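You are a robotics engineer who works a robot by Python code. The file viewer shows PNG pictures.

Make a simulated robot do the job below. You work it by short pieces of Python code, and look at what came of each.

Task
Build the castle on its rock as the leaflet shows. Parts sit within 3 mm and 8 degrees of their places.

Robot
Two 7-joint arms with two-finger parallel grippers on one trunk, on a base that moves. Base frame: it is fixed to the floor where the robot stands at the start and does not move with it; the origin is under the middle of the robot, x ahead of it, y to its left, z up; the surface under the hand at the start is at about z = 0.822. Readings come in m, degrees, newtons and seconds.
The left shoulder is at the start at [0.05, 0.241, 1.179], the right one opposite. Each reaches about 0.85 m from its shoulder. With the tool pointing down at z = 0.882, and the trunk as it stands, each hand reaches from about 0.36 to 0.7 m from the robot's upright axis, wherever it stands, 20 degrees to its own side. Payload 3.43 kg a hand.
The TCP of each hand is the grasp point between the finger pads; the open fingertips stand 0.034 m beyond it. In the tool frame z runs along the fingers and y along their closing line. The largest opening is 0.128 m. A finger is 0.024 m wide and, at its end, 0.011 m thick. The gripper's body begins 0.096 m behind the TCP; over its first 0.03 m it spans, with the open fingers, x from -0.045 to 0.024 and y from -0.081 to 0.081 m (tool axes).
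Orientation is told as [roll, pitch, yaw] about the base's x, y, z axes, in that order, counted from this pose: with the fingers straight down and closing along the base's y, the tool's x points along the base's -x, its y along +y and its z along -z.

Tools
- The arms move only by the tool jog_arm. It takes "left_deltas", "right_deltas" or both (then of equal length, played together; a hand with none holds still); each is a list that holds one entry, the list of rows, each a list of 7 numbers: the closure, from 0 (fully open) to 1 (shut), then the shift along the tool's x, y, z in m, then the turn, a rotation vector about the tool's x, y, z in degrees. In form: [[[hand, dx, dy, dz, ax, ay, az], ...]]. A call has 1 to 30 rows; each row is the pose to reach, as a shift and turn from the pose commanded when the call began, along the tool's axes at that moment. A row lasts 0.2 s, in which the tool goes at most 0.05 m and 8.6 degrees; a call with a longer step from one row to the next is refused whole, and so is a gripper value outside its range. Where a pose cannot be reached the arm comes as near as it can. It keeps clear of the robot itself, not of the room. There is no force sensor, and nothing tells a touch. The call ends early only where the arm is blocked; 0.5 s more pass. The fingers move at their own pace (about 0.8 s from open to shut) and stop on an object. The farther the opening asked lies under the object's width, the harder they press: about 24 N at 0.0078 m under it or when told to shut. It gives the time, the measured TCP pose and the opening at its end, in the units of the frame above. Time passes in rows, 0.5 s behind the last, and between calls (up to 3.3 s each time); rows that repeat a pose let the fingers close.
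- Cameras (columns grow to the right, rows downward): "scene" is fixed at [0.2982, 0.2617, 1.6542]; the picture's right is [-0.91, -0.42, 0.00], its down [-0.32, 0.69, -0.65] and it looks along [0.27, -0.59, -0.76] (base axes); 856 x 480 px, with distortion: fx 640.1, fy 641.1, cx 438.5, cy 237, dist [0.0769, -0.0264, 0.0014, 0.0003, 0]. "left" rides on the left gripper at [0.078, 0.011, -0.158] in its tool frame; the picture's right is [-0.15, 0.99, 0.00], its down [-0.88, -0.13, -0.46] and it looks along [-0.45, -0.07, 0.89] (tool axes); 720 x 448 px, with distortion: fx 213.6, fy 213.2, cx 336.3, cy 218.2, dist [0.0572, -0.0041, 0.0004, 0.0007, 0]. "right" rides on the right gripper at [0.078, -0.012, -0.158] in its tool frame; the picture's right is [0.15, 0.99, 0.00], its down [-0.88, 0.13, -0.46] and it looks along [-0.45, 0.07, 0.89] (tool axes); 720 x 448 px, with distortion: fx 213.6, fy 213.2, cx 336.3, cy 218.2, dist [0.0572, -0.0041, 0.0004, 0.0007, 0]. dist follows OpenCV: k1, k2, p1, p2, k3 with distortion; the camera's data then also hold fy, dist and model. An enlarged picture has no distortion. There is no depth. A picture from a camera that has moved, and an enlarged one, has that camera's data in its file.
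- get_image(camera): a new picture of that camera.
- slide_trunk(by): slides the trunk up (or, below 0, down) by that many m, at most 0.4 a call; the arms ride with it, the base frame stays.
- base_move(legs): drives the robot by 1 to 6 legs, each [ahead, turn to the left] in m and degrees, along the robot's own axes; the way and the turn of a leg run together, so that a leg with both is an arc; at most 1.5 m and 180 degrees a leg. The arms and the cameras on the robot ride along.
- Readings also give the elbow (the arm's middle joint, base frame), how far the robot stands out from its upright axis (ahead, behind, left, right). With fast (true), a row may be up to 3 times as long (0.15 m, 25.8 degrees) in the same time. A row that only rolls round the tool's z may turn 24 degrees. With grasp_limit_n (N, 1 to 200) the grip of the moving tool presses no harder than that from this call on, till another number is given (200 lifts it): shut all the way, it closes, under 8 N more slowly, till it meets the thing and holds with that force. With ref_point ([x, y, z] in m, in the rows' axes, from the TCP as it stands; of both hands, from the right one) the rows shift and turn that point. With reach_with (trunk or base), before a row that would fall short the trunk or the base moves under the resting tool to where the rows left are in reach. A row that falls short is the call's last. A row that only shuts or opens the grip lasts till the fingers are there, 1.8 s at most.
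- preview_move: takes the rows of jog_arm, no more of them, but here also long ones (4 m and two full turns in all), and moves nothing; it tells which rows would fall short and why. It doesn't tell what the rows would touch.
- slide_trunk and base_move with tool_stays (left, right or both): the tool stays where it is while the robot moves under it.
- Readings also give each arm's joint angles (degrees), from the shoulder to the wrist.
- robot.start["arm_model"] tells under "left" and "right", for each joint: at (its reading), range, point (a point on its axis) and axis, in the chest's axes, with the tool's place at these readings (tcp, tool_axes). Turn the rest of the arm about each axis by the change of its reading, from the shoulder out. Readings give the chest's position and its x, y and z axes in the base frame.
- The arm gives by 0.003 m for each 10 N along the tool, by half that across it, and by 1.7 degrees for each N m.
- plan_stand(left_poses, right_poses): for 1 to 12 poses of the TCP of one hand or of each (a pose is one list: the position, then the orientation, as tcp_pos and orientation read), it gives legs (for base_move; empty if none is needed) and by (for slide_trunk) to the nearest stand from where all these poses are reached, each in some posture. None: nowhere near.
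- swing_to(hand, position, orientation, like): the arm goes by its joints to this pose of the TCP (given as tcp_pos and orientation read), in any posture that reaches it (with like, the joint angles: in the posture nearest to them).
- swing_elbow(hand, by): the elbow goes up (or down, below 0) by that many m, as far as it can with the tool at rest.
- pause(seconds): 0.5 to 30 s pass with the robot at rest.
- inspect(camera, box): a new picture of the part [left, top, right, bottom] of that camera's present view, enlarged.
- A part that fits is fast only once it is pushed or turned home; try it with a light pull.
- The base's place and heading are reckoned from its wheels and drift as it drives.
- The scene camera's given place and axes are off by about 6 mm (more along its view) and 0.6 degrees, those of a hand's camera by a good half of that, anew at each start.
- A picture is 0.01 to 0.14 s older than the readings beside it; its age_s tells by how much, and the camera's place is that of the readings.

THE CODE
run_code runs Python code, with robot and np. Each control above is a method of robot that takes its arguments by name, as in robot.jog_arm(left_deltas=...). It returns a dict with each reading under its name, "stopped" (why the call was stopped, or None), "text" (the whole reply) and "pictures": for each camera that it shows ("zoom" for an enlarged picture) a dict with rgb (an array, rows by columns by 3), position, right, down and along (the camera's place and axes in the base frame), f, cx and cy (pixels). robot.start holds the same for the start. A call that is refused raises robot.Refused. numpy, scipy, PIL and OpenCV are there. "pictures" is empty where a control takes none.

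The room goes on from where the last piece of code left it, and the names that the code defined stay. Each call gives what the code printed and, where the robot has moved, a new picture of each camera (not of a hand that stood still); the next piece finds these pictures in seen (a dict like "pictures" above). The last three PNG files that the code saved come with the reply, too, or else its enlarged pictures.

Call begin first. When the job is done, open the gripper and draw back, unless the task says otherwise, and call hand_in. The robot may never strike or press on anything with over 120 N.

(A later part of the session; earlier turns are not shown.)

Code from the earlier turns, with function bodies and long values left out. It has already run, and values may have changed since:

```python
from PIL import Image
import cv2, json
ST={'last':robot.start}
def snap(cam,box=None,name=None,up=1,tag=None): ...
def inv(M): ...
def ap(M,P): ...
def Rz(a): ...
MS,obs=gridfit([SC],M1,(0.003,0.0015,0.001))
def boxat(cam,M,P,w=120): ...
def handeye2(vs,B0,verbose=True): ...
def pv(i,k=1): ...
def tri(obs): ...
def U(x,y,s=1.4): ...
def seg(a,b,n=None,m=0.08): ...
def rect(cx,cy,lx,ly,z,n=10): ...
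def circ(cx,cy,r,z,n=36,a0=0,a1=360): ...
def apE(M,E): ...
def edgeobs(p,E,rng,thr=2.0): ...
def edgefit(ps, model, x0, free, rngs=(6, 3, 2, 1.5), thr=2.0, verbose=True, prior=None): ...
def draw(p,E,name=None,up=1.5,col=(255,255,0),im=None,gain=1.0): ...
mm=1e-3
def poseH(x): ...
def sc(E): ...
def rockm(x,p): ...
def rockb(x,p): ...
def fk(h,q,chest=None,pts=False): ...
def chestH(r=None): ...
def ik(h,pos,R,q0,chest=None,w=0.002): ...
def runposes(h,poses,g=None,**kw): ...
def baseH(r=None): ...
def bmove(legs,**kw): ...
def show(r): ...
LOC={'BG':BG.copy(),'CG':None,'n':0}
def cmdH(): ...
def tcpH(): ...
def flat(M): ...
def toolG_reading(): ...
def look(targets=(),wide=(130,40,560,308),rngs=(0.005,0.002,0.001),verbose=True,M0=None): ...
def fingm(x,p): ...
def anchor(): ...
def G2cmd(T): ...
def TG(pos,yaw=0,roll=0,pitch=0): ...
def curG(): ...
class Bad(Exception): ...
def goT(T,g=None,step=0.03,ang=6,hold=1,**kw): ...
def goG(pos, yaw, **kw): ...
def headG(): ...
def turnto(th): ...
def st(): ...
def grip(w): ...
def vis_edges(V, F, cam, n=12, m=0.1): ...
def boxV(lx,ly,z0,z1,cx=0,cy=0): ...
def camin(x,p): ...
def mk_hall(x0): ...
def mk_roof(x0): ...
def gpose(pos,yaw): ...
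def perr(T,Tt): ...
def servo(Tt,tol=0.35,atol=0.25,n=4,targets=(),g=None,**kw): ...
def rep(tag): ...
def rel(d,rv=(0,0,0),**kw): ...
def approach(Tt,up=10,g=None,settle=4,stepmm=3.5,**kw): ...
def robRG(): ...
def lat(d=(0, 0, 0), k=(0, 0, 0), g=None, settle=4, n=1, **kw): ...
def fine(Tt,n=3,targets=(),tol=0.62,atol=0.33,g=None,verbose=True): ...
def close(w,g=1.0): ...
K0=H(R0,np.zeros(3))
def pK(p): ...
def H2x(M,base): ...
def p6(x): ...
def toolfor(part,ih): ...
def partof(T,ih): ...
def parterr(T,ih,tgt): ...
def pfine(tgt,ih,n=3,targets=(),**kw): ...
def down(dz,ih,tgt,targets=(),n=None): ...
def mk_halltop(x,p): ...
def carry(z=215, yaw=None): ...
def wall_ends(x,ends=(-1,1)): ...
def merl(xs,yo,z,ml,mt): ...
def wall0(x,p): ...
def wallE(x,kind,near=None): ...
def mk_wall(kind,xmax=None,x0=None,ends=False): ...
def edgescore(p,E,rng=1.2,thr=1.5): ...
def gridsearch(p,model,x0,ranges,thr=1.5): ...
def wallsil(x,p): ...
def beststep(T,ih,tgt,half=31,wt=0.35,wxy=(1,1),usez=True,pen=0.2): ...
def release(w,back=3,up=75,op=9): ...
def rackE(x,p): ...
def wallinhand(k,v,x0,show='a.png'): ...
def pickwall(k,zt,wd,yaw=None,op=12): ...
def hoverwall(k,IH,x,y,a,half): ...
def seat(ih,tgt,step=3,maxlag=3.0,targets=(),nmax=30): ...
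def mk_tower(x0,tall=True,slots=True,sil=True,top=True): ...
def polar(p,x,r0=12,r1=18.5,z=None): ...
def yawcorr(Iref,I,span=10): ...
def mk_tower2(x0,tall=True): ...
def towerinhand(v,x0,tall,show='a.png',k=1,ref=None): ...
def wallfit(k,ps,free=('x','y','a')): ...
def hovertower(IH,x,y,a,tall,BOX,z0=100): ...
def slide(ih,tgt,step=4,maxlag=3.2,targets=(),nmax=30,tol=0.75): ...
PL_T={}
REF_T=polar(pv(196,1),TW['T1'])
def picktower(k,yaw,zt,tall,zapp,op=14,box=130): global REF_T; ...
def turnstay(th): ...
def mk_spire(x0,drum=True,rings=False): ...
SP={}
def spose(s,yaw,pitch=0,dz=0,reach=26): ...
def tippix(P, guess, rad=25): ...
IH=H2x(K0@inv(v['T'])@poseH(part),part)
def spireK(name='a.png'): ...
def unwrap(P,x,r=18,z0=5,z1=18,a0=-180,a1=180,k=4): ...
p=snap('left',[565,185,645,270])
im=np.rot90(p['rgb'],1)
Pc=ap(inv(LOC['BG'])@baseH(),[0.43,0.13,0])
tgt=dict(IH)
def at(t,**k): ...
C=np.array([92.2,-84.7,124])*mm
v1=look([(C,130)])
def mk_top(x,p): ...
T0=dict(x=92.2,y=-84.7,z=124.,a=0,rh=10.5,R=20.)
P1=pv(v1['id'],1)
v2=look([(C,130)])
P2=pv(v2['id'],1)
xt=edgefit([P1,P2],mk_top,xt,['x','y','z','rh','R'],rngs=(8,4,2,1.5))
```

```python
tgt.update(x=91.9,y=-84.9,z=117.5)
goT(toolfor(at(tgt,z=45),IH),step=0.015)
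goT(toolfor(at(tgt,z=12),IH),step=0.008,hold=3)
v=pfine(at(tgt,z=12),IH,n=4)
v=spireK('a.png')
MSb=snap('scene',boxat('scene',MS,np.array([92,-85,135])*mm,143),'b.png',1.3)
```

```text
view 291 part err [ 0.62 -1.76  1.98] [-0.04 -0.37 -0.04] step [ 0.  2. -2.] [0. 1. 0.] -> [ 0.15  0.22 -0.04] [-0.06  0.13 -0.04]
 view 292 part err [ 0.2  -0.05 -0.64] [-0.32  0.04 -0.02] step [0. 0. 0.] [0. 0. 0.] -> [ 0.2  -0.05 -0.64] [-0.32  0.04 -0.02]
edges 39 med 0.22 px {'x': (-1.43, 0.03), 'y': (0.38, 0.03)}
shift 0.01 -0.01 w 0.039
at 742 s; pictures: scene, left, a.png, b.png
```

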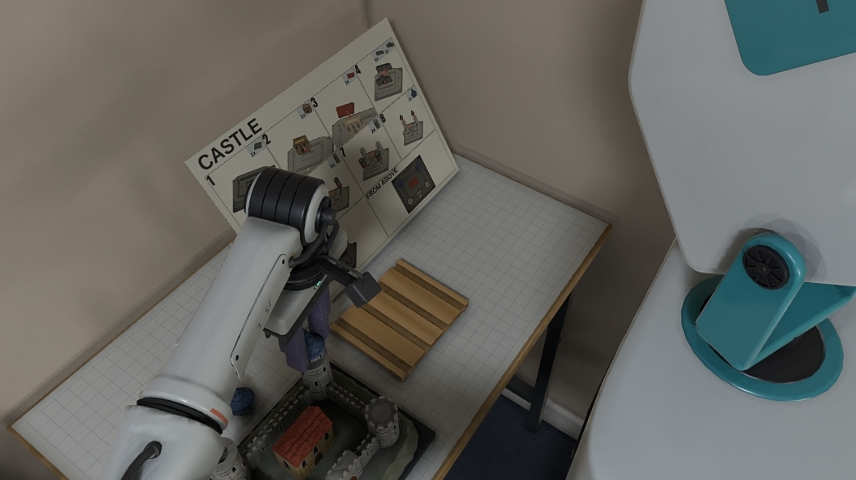

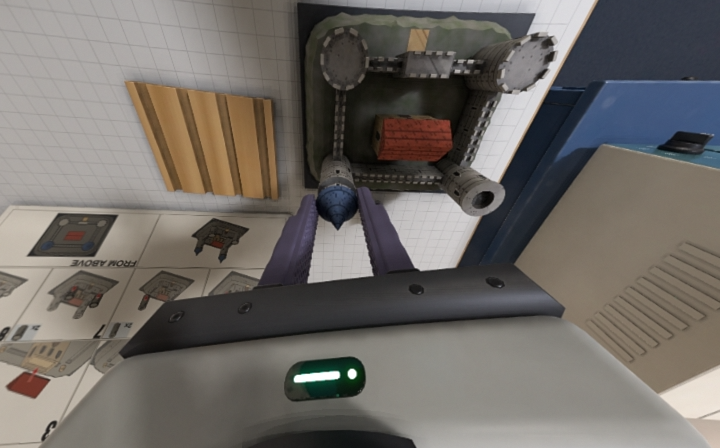

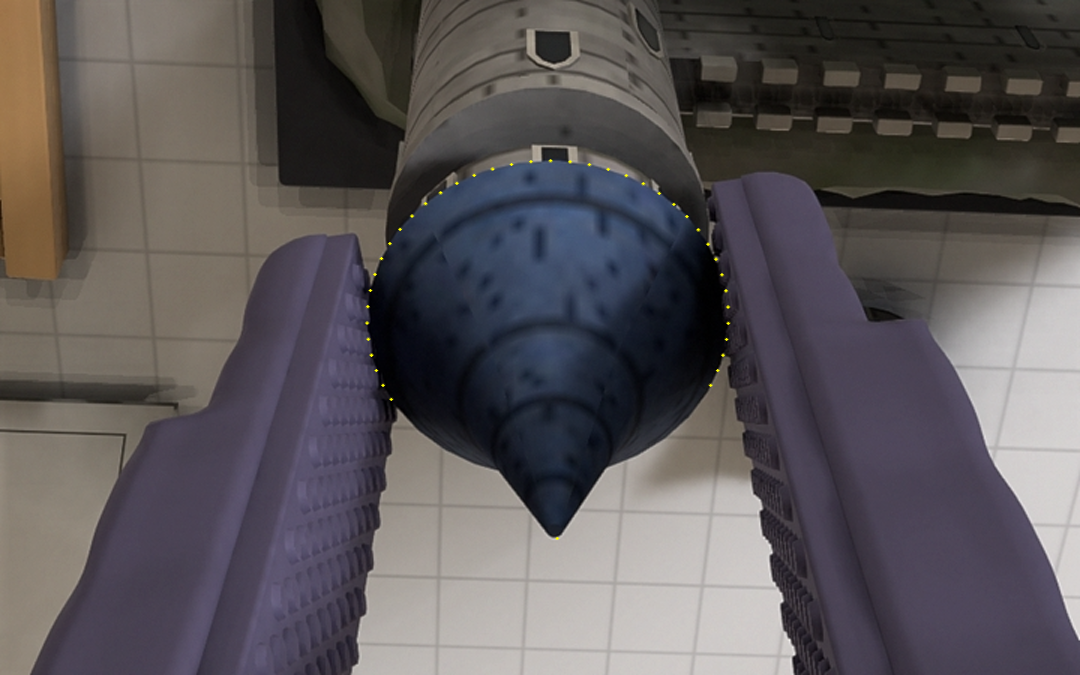

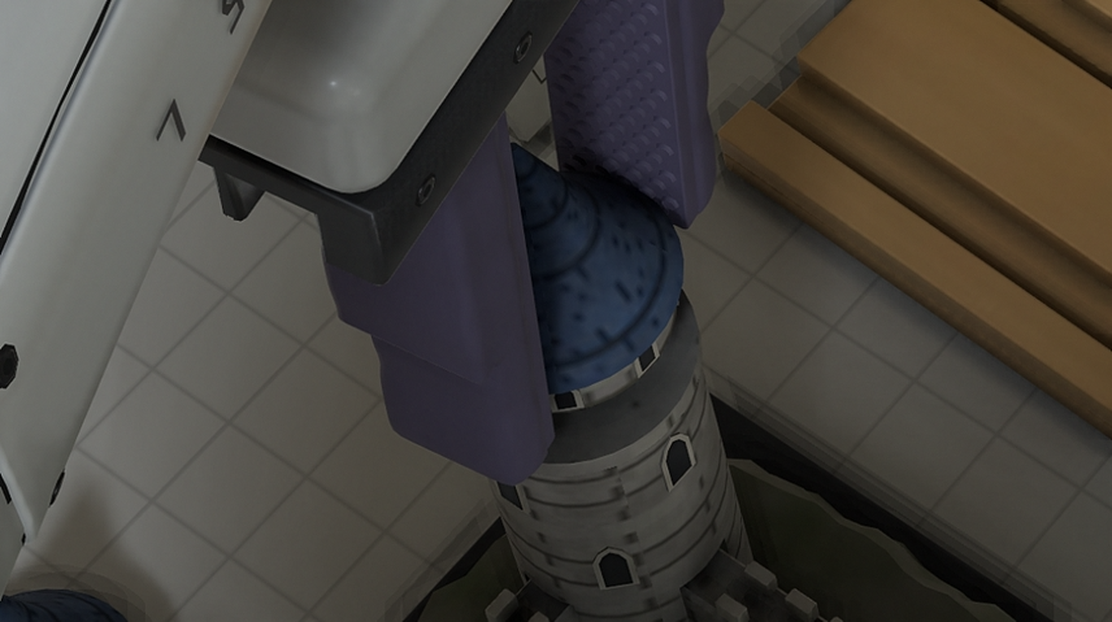

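```python
def spshift(v):
    Pk=pK(v['ps'][1]); y=edgefit([Pk],mk_spire(IH,drum=False),IH,['x','y'],rngs=(10,6,3,2,1.5),verbose=False)
    return np.array([y['x']-IH['x'],y['y']-IH['y']])
def sdown(tgt,nmax=9,zstop=-2.5):
    lag=0
    for i in range(nmax):
        z0=LOC['T'][2,3]
        c=np.array([tgt['x'],tgt['y'],140])*mm
        v=down(2,IH,tgt,targets=[(c,130)]); lag=max(0,lag+2-(z0-v['T'][2,3])/mm)
        sh=spshift(v); e,a=parterr(v['T'],IH,tgt)
        print('   lag %.1f'%lag,'shift',sh.round(2))
        if lag>1.9 or np.abs(sh).max()>0.5 or e[2]<zstop: break
        if e[2]>8.5 and np.abs(e[:2]).max()>0.6:
            d=-np.round(robRG().T@np.array([e[0],e[1],0])); lat(d); look(verbose=False)
    return v
v=sdown(tgt)
v=spireK('a.png')
MSb=snap('scene',boxat('scene',MS,np.array([92,-85,135])*mm,143),'b.png',1.3)
```

```text
view 294 moved 2.10 of 2 part err [ 0.13 -0.31  9.2 ] [-0.28  0.04 -0.02] w 0.039
   lag 0.0 shift [0.02 0.  ]
 view 295 moved 2.13 of 2 part err [0.98 0.32 7.07] [-0.27  0.04 -0.02] w 0.039
   lag 0.0 shift [0.01 0.01]
 view 296 moved 2.09 of 2 part err [0.93 0.28 4.97] [-0.28  0.05 -0.03] w 0.039
   lag 0.0 shift [0.01 0.01]
 view 297 moved 1.78 of 2 part err [1.69 0.22 3.19] [-0.27  0.05 -0.02] w 0.039
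   lag 0.2 shift [0.   0.01]
 view 298 moved 2.24 of 2 part err [1.56 0.17 0.95] [-0.28  0.05 -0.02] w 0.039
   lag 0.0 shift [ 0.01 -0.  ]
 view 299 moved 1.41 of 2 part err [ 1.34  0.04 -0.45] [-0.26  0.03 -0.04] w 0.039
   lag 0.6 shift [ 0.03 -0.01]
 view 300 moved 0.05 of 2 part err [ 1.08 -0.02 -0.5 ] [-0.11 -0.05 -0.05] w 0.039
   lag 2.5 shift [ 0.02 -0.01]
edges 38 med 0.20 px {'x': (-1.42, 0.03), 'y': (0.36, 0.03)}
shift 0.02 -0.02 w 0.039
at 751 s; pictures: scene, left, a.png, b.png
```

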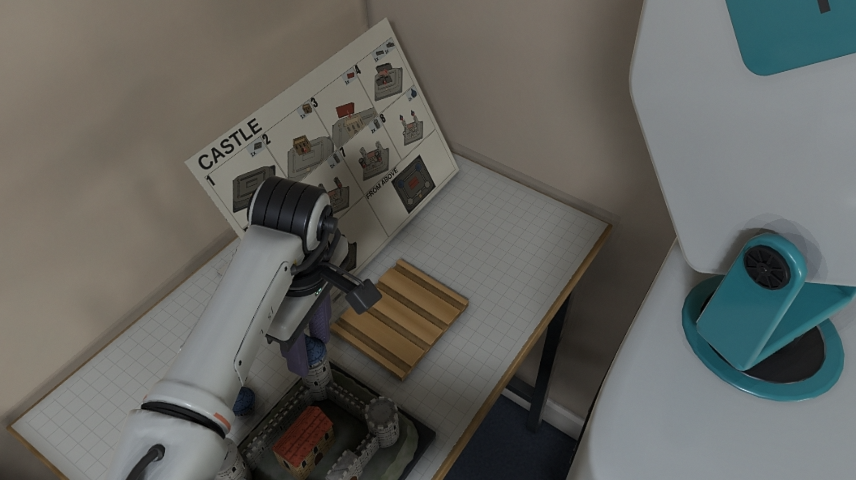

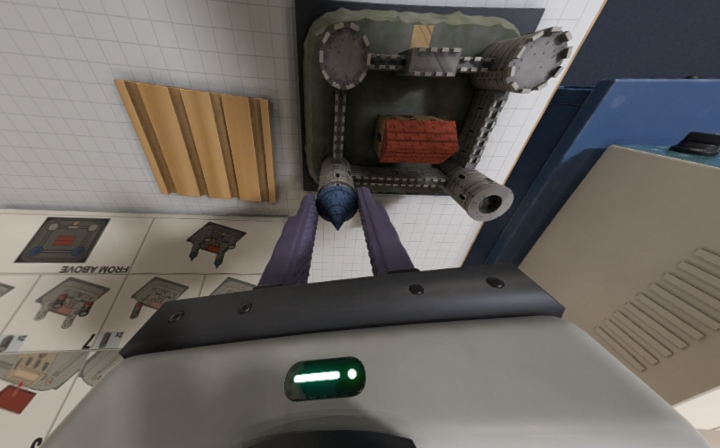

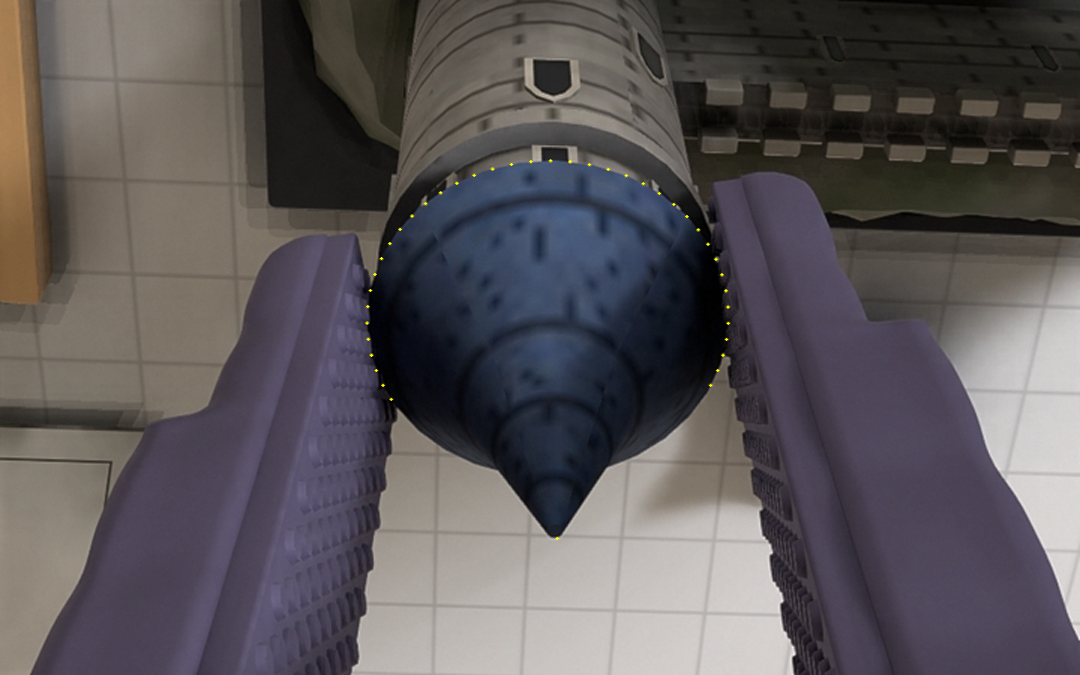

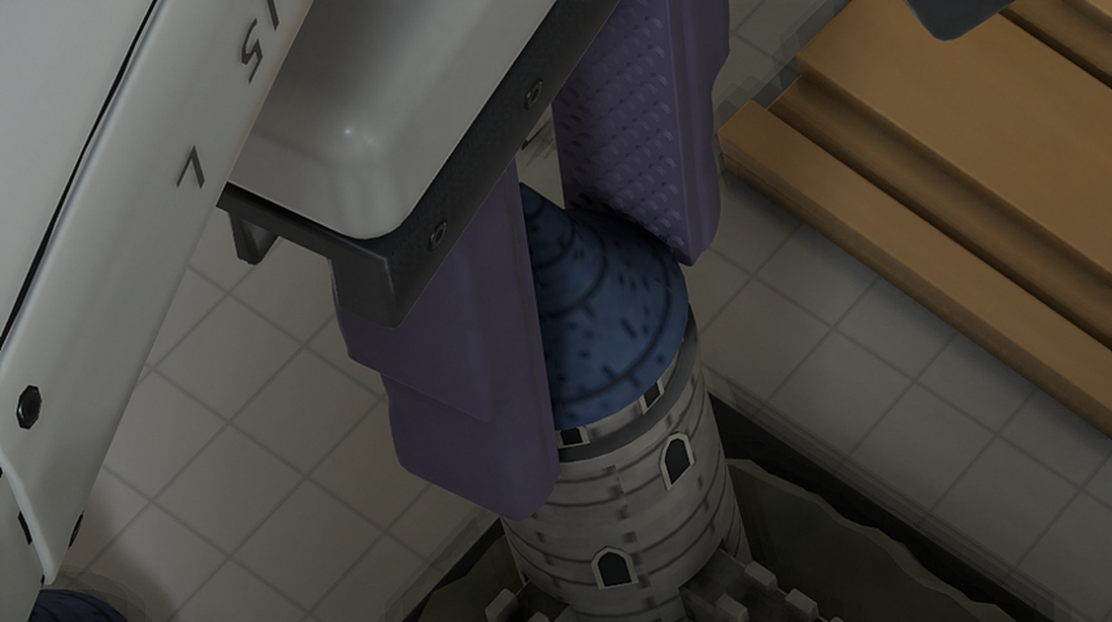

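```python
tgt.update(x=91.6,y=-84.8,z=117.0)
lat((0,0,3),n=2); lat((-1,0,0))
v=look(verbose=False); e,a=parterr(v['T'],IH,tgt); print(e.round(2),a.round(2))
if e[0]>0.6:
    lat((-1,0,0)); v=look(verbose=False); e,a=parterr(v['T'],IH,tgt); print(e.round(2),a.round(2))
v=sdown(tgt,nmax=3)
```

```text
[0.07 0.37 0.97] [-0.05  0.15 -0.06]
 view 303 moved 0.94 of 2 part err [-0.89 -0.19  0.04] [-0.03  0.02 -0.04] w 0.039
   lag 1.1 shift [ 0.02 -0.  ]
 view 304 moved 0.05 of 2 part err [-0.87 -0.27 -0.01] [-0.09 -0.06 -0.04] w 0.039
   lag 3.0 shift [ 0.02 -0.  ]
at 756 s; pictures: scene, 1054_zoom.png, 1056_zoom.png, 1057_zoom.png
```

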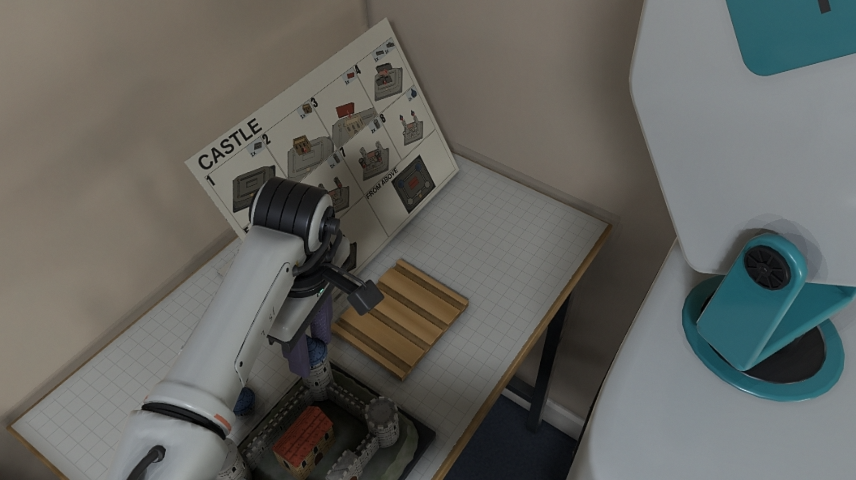

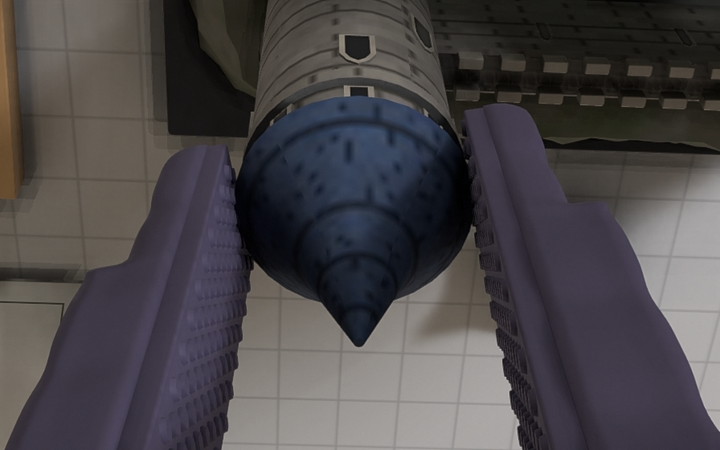

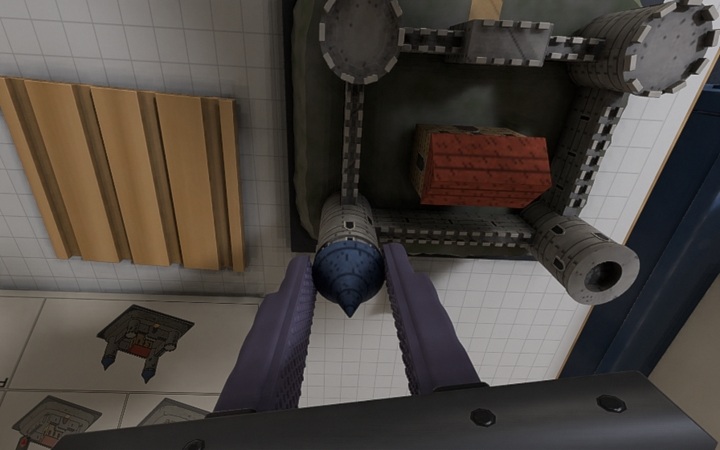

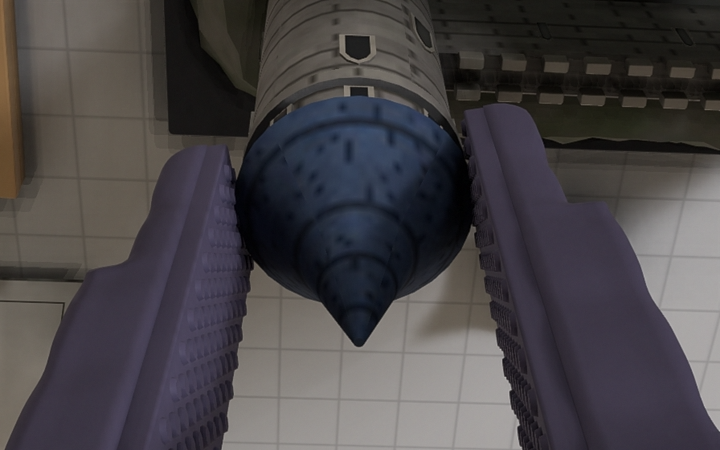

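```python
release(41,back=2,up=70,op=16)
v=look([(np.array([91.5,-85,140])*mm,130)])
P=pv(v['id'],1)
x=edgefit([P],mk_spire(tgt),tgt,['x','y'],rngs=(8,4,2,1.5))
E=np.vstack([mk_spire(x)(x,P)[:,:3],ap(poseH(x),np.array([[0,0,57.5*mm]]))])
draw(P,E,'a.png',gain=1.3)
PL_S={'BR':x}
MSb=snap('scene',boxat('scene',MS,np.array([92,-85,135])*mm,143),'b.png',1.3); st()
```

```text
view 305 n 810 r 0.11 prior err [-0.1  0.3 -0. ] toolG [ 87.15 -86.54 228.19] [ 0.18 -5.88 11.03]
edges 39 med 0.13 px {'x': (91.1, 0.03), 'y': (-85.27, 0.03)}
toolG(read) [ 87.2 -86.8 228.2] [ 0.2 -5.8 11. ] w 0.0571 q [99.2, 20.0, -83.5, 90.5, -86.9, 98.6, -100.8] elbG [-0.06  0.18  0.41]
at 763 s; pictures: scene, left, a.png, b.png
```

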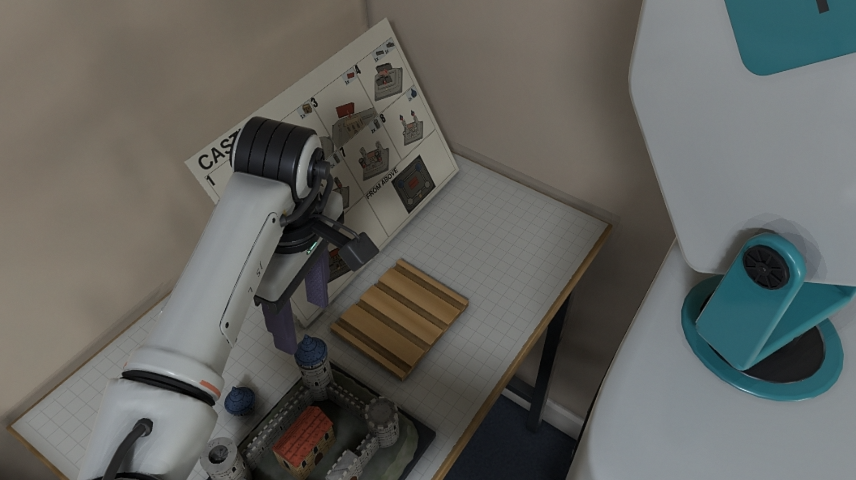

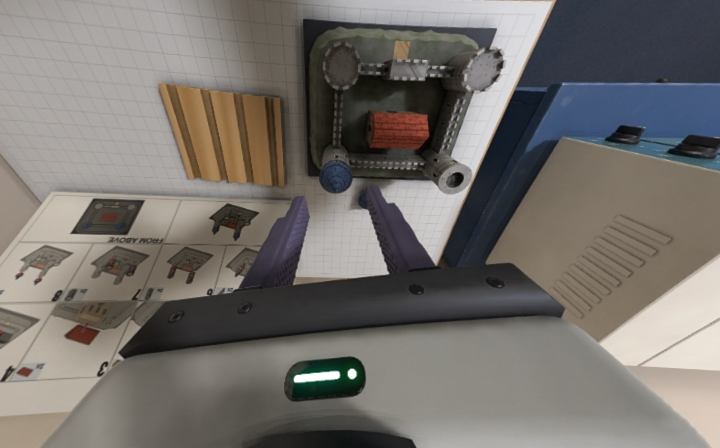

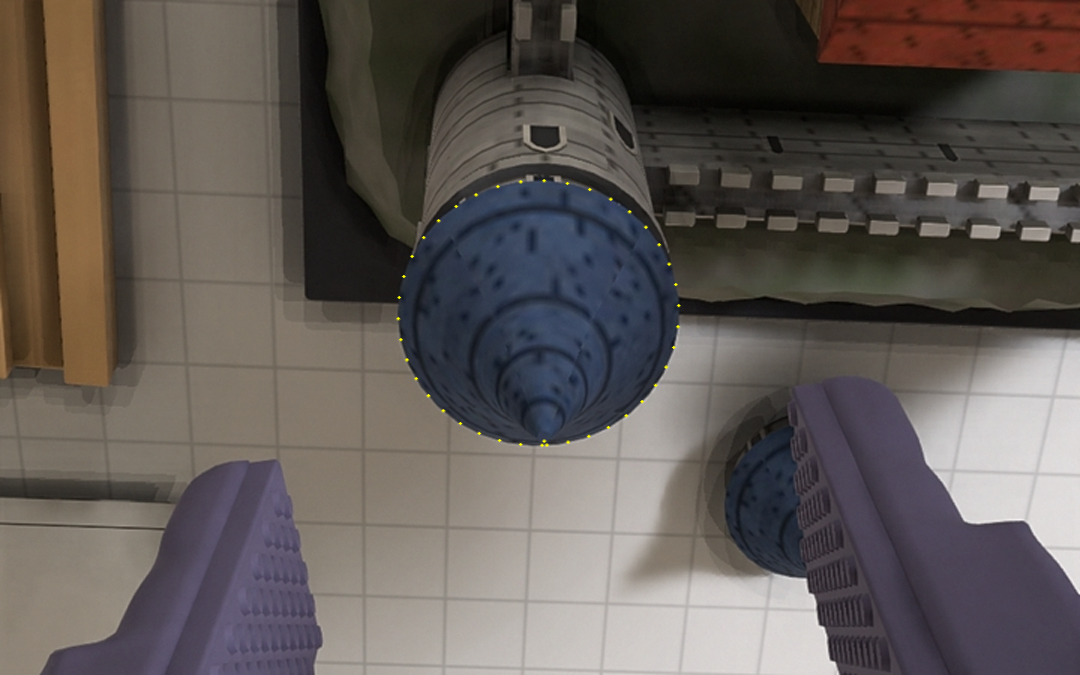

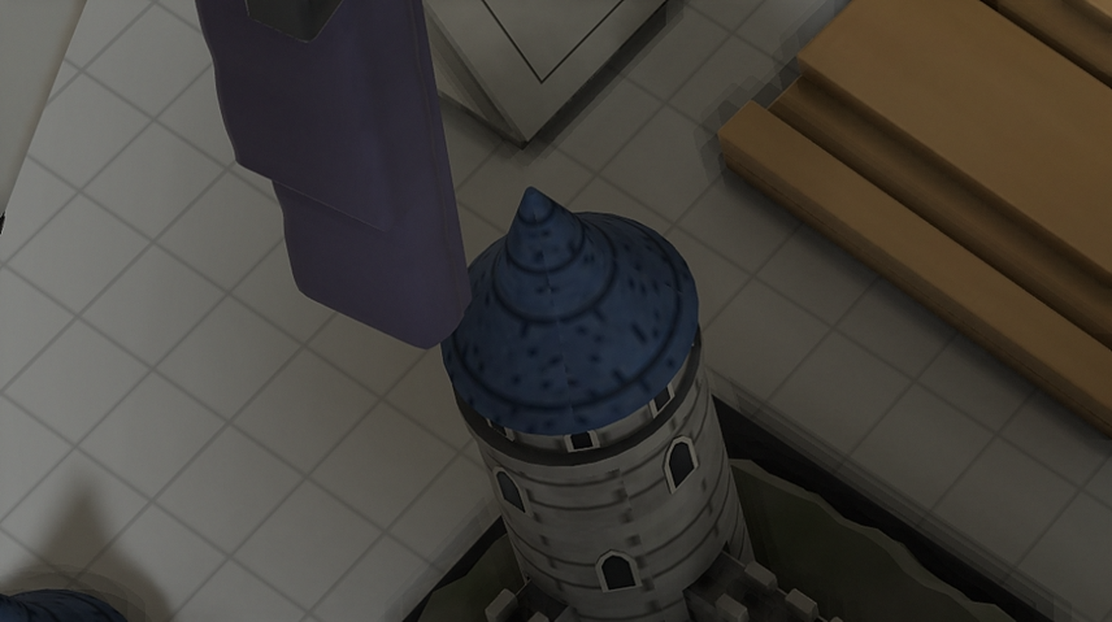

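```python
goT(TG([90,-85,250],8,0,-3),g=grip(62),step=0.02)
goT(TG([182,-16,250],0),step=0.025); LOC['yaw']=0
v=look([(np.array([92,66,124])*mm,130)]); vBL1=v
P=pv(v['id'],1)
xt=edgefit([P],mk_top,dict(x=92.,y=65.9,z=124.2,a=0,rh=10.5,R=20.),['x','y'],rngs=(8,4,2,1.5))
draw(P,mk_top(xt,P),'b.png',gain=1.3)
goT(spose(SP['1'],0,0,dz=90),step=0.02)
v=look([(np.array([180.7,-16,20])*mm,130)])
P=pv(v['id'],1)
x=edgefit([P],mk_spire(SP['2']|{'x':180.7,'y':-16}),SP['2']|{'x':180.7,'y':-16},['x','y'],rngs=(8,4,2,1.5))
draw(P,mk_spire(x)(x,P),'a.png',gain=1.3); st()
```

```text
view 306 n 745 r 0.07 prior err [0.8 0.9 0.1] toolG [181.71 -16.45 250.49] [-0.02  0.2  -0.16]
edges 84 med 0.27 px {'x': (92.27, 0.02), 'y': (65.8, 0.03)}
view 307 n 560 r 0.18 prior err [ 0.  -1.  -0.6] toolG [182.92 -15.3  132.27] [ 0.15  0.02 -0.04]
edges 37 med 0.12 px {'x': (180.61, 0.04), 'y': (-15.93, 0.03)}
toolG(read) [182.9 -14.6 132.7] [ 0.1  0.1 -0. ] w 0.0623 q [89.3, 18.5, -87.2, 63.0, -91.7, 92.2, -138.2] elbG [-0.05  0.17  0.36]
at 767 s; pictures: scene, left, b.png, a.png
```

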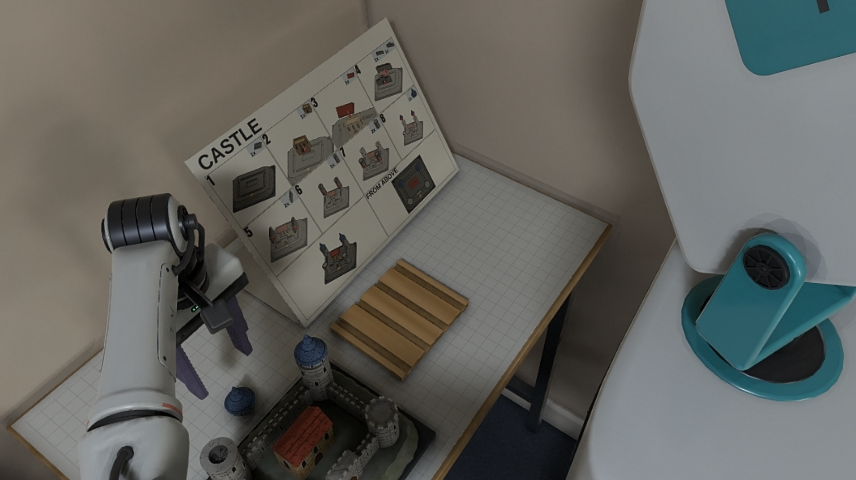

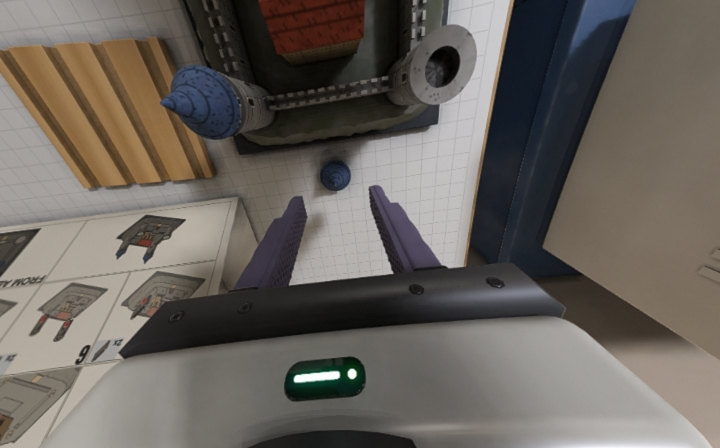

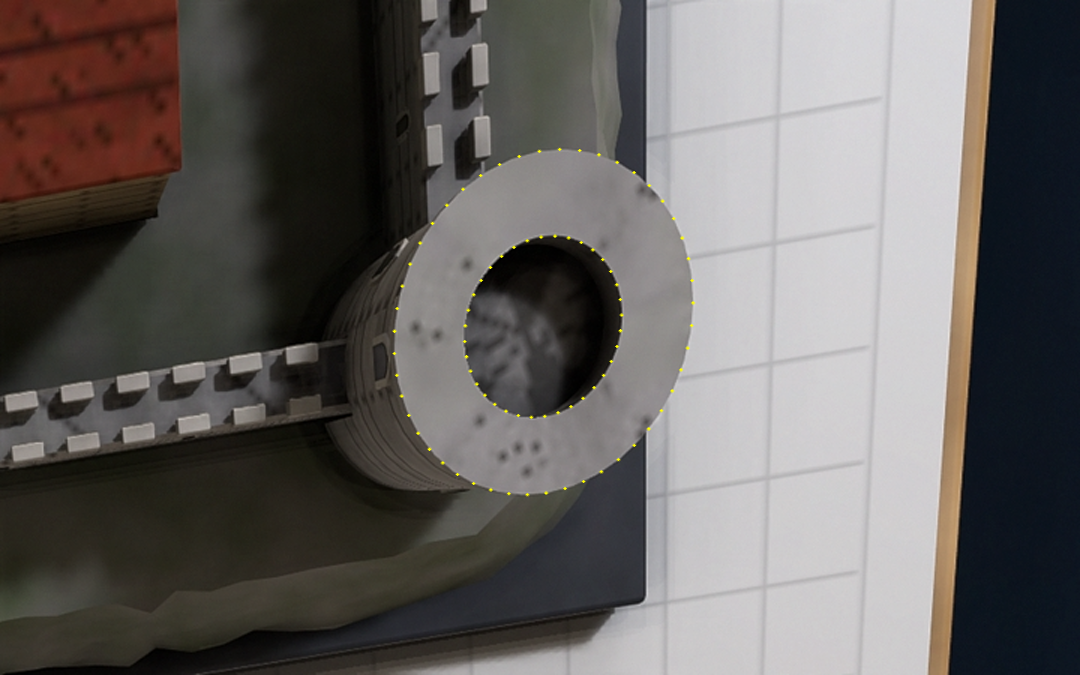

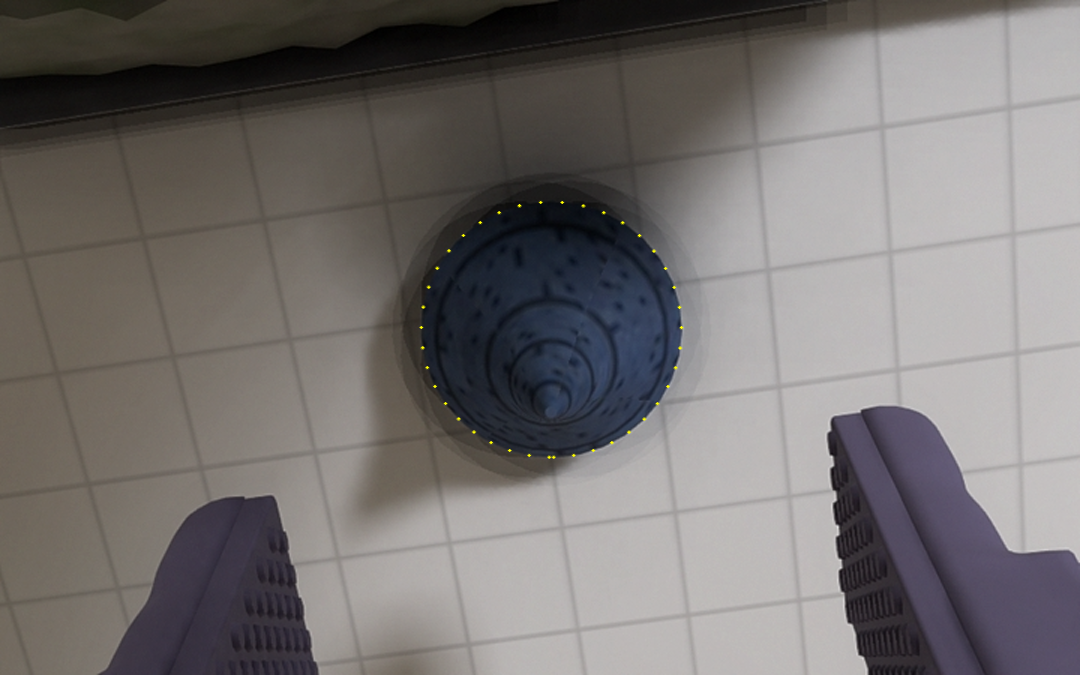

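```python
SP['1']=x
goT(spose(SP['1'],0,0,dz=25),step=0.012,hold=3)
v=fine(spose(SP['1'],0,0,dz=25),n=1)
goT(spose(SP['1'],0,0,dz=0),step=0.008,hold=3)
v=fine(spose(SP['1'],0,0,dz=0),n=3)
v=look([(np.array([180.7,-16,20])*mm,130)])
P=pv(v['id'],1)
x=edgefit([P],mk_spire(SP['1']),SP['1'],['x','y'],rngs=(8,4,2,1.5))
E=np.vstack([mk_spire(x)(x,P)[:,:3],ap(poseH(x),np.array([[0,0,57.5*mm]]))])
draw(P,E,'a.png',gain=1.5)
st()
```

```text
fine 308 errG [-1.29 -0.42  2.08] [ 0.01  0.03 -0.07]
 fine 309 errG [ 0.25 -1.18 -0.21] [ 0.    0.04 -0.07]
 fine 310 errG [-2.18  0.43 -0.49] [-0.26 -0.08  0.26]
 fine 311 errG [ 0.04  0.74 -0.37] [-0.26 -0.11  0.26]
 fine 312 errG [ 0.5   0.43 -0.75] [-0.26 -0.1   0.27]
 fine 313 errG [0.59 0.54 0.34] [-0.26 -0.1   0.27]
view 314 n 277 r 0.06 prior err [ 0.2  0.4 -0.2] toolG [181.18 -16.16  43.55] [-0.2  -0.09  0.3 ]
edges 37 med 0.16 px {'x': (180.69, 0.03), 'y': (-15.87, 0.03)}
toolG(read) [181.  -16.5  43.7] [-0.2 -0.1  0.3] w 0.0623 q [81.3, 17.9, -90.2, 61.6, -95.8, 83.5, -138.3] elbG [-0.05  0.17  0.32]
at 775 s; pictures: scene, left, a.png
```

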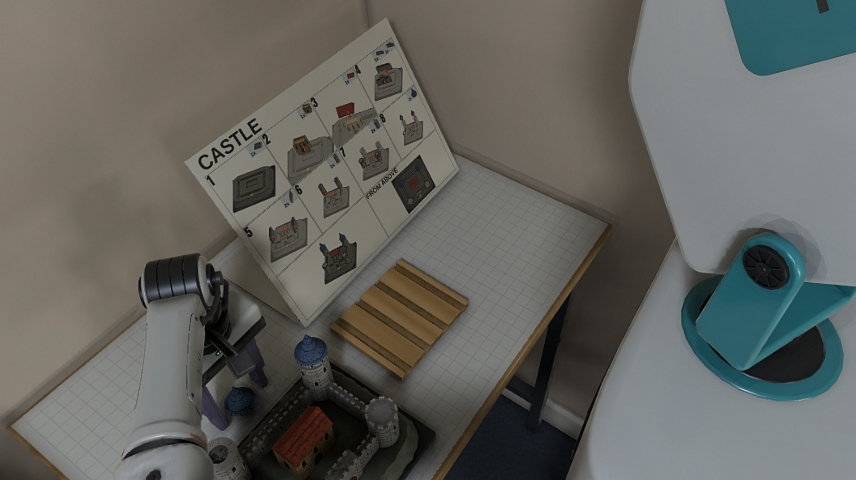

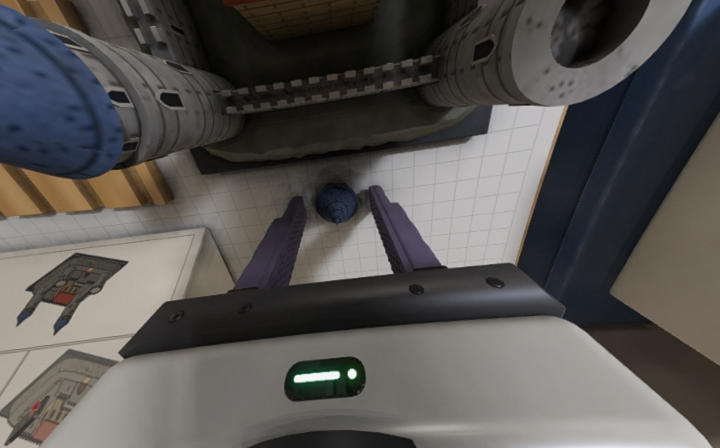

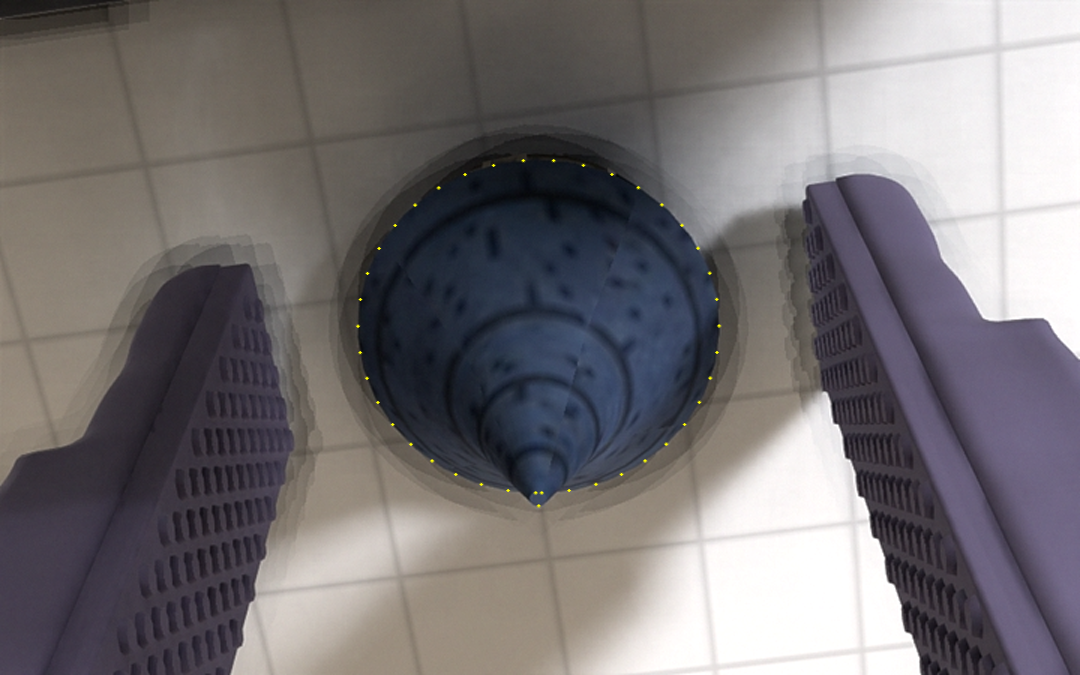

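```python
SP['1']=x
close(41)
v=look([(np.array([180.7,-16,20])*mm,130)])
P=pv(v['id'],1)
x=edgefit([P],mk_spire(SP['1']),SP['1'],['x','y'],rngs=(8,4,2,1.5))
part=dict(x); IH=H2x(K0@inv(v['T'])@poseH(part),part); print(IH)
assert 0.037<ST['last']['left_width']<0.042
lat((0,0,15),n=5); lat((0,0,165),n=10)
v=spireK('a.png')
Pk=pK(v['ps'][1])
im=np.clip(unwrap(Pk,IH,a0=90,a1=270,k=6)*1.5,0,255).astype(np.uint8)
for a in range(0,181,15): cv2.line(im,(a*6,115),(a*6,130),(255,255,0),1); cv2.putText(im,str(a+90),(a*6+2,20),0,0.5,(255,255,0))
Image.fromarray(im).save('b.png'); st()
```

```text
width 0.0388
view 315 n 310 r 0.06 prior err [ 0.1  0.4 -0.2] toolG [181.18 -16.11  43.52] [-0.21 -0.08  0.3 ]
edges 33 med 0.27 px {'x': (180.68, 0.03), 'y': (-15.76, 0.04)}
{'x': -0.5629242372826859, 'y': 0.5057894825346506, 'z': -43.51539324865972, 'rx': 0.20795858657988647, 'ry': 0.0825802334482667, 'a': -0.303818830655887, 're': 20.408538575804908, 'ze': 17.221512186873213, 'rd': 18.0, 'zd': 7.3950550882040025}
edges 39 med 0.20 px {'x': (-0.58, 0.03), 'y': (0.52, 0.03)}
shift -0.01 0.02 w 0.0388
toolG(read) [180.4 -14.9 223.6] [-0.2 -0.1  0.3] w 0.0388 q [97.5, 17.4, -83.7, 60.8, -87.7, 100.7, -138.3] elbG [-0.05  0.16  0.4 ]
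at 784 s; pictures: scene, left, a.png, b.png
```

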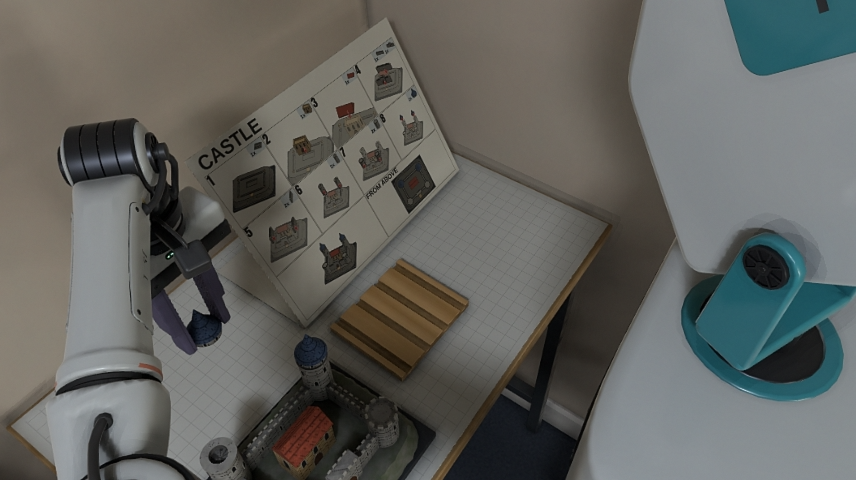

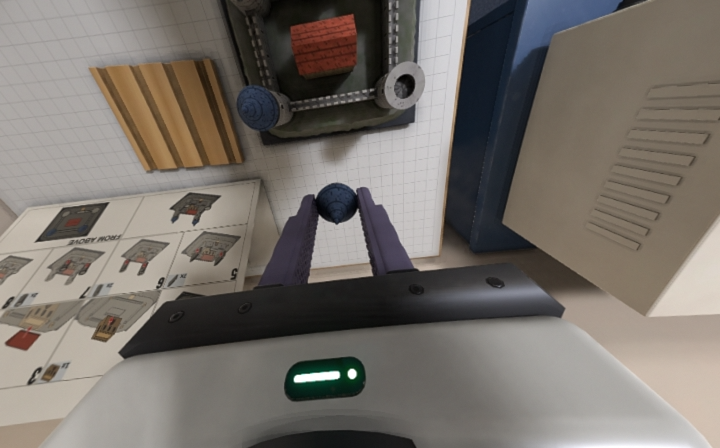

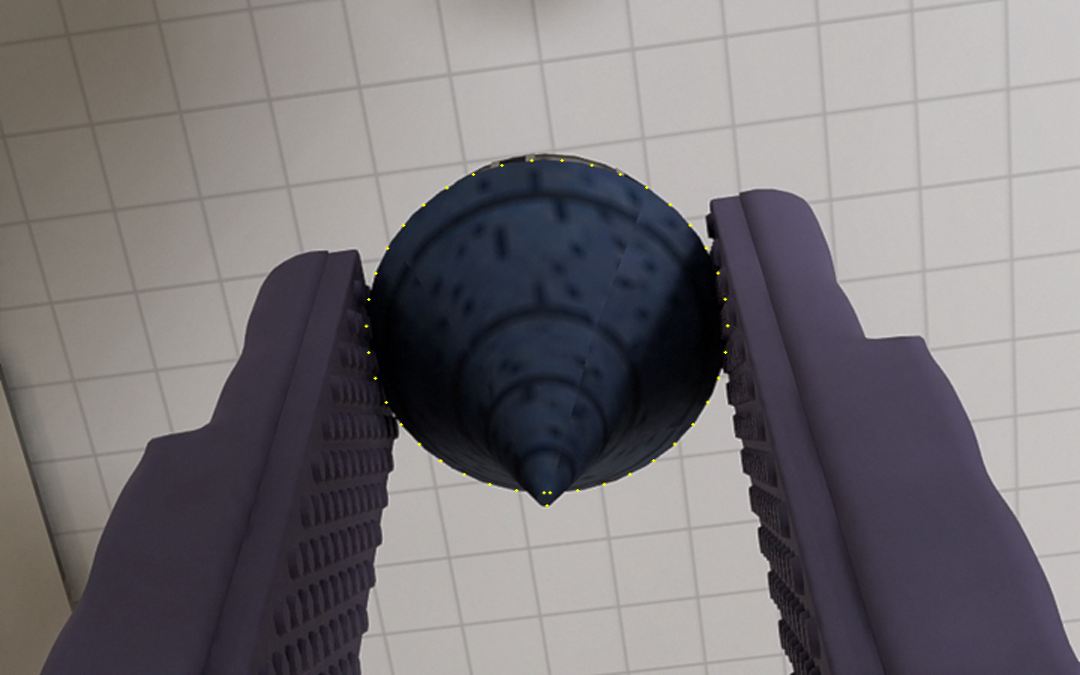

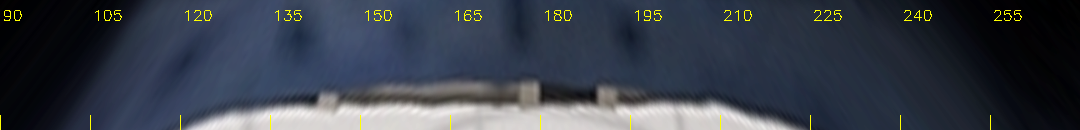

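```python
tgt=dict(IH); tgt.update(x=92.1,y=65.8,z=117.,rx=0,ry=0,a=-4.6)
goT(toolfor(at(tgt,x=25,z=62),IH),step=0.02,hold=3); LOC['yaw']=-4
C=np.array([92.1,65.8,124])*mm
v1=look([(C,130)]); P1=pv(v1['id'],1); P0=pv(vBL1['id'],1)
xt=edgefit([P0,P1],mk_top,dict(x=92.,y=65.9,z=124.2,a=0,rh=10.5,R=20.),['x','y','z','rh','R'],rngs=(8,4,2,1.5))
draw(P1,mk_top(xt,P1),'a.png',gain=1.3)
print(PL_T['BL'])
try:
    print('yawcorr',yawcorr(REF_T,polar(P1,PL_T['BL'])))
except Exception as ex: print(ex)
st()
```

```text
view 317 n 554 r 0.10 prior err [-1.5  0.   0.9] toolG [117.7   65.22 222.37] [-0.39 -0.06 -4.03]
edges 167 med 0.12 px {'x': (92.23, 0.01), 'y': (65.91, 0.02), 'z': (123.65, 0.06), 'rh': (10.56, 0.01), 'R': (19.99, 0.01)}
{'x': 91.99870635388864, 'y': 65.86148960986702, 'z': 40.0501522662837, 'rx': 0, 'ry': 0, 'a': 176.32442339987477, 'R': 19.941448929678995, 'H': 83.91223638201417, 'r': 10.521753322861285, 'sw': 11.35, 'sh': 33, 'Rb': 19}
yawcorr (np.float64(4.54916898845353), np.float64(0.9594570339459251))
toolG(read) [118.9  65.2 221.7] [-0.3  0.1 -4.1] w 0.0388 q [97.0, 37.4, -83.0, 84.7, -85.1, 101.6, -138.5] elbG [-0.1   0.26  0.4 ]
at 785 s; pictures: scene, left, a.png
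```

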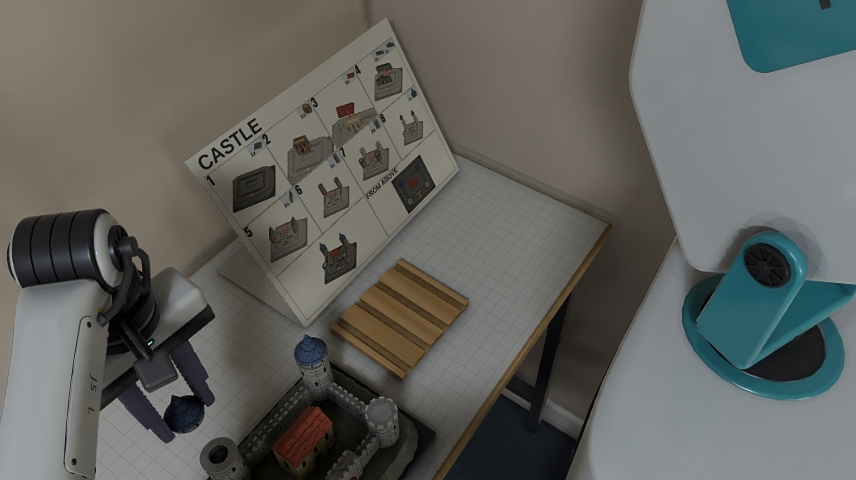

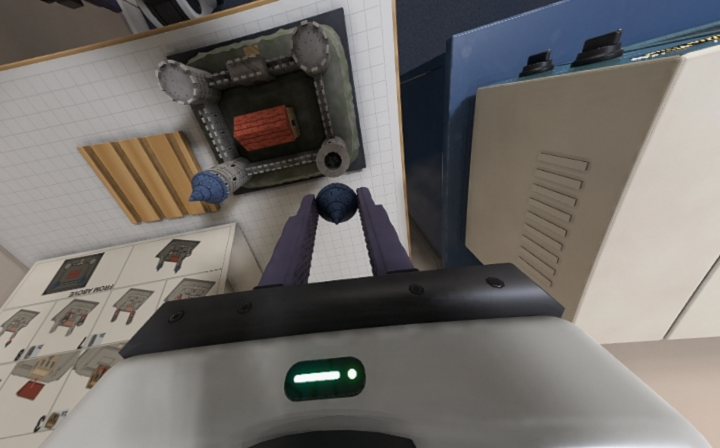

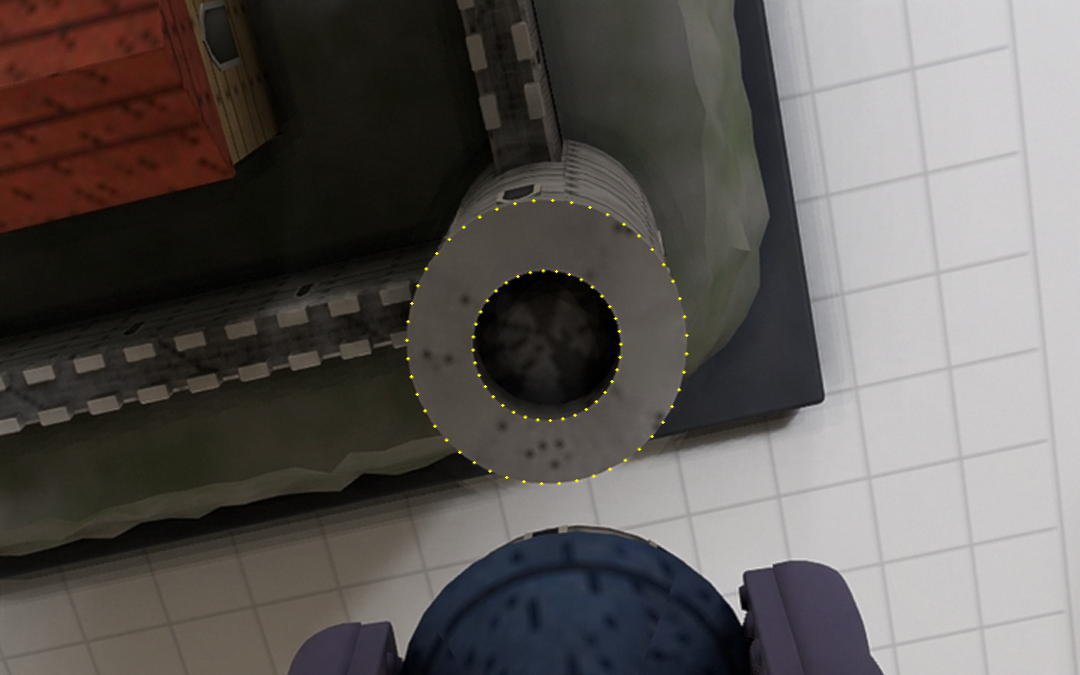

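```python
PL_T['BL']['a']=180.9
tgt.update(x=92.0,y=65.8,z=117.0)
goT(toolfor(at(tgt,z=45),IH),step=0.015)
goT(toolfor(at(tgt,z=13),IH),step=0.008,hold=3)
v=pfine(at(tgt,z=13),IH,n=4)
v=sdown(tgt,nmax=2)
v=spireK('a.png')
e,a=parterr(v['T'],IH,tgt); print(e.round(2),a.round(2))
MSb=snap('scene',boxat('scene',MS,np.array([92,66,135])*mm,143),'b.png',1.3)
```

```text
view 318 part err [ 1.35 -0.34 -0.94] [-0.1   0.09 -0.23] step [-1.  0.  1.] [1. 1. 0.] -> [-0.05 -0.03  0.07] [ 0.38  0.61 -0.23]
 view 319 part err [0.18 0.35 0.6 ] [ 0.53  0.54 -0.22] step [0. 0. 0.] [0. 0. 0.] -> [0.18 0.35 0.6 ] [ 0.53  0.54 -0.22]
 view 320 moved 2.42 of 2 part err [ 0.59 -0.43 11.18] [ 0.48  0.51 -0.22] w 0.0388
   lag 0.0 shift [-0.02 -0.01]
 view 321 moved 2.07 of 2 part err [0.04 0.42 9.11] [ 0.49  0.51 -0.21] w 0.0388
   lag 0.0 shift [-0.01 -0.01]
edges 38 med 0.21 px {'x': (-0.59, 0.03), 'y': (0.52, 0.03)}
shift -0.03 0.01 w 0.0388
[0.05 0.44 9.06] [ 0.48  0.51 -0.21]
at 792 s; pictures: scene, left, a.png, b.png
```

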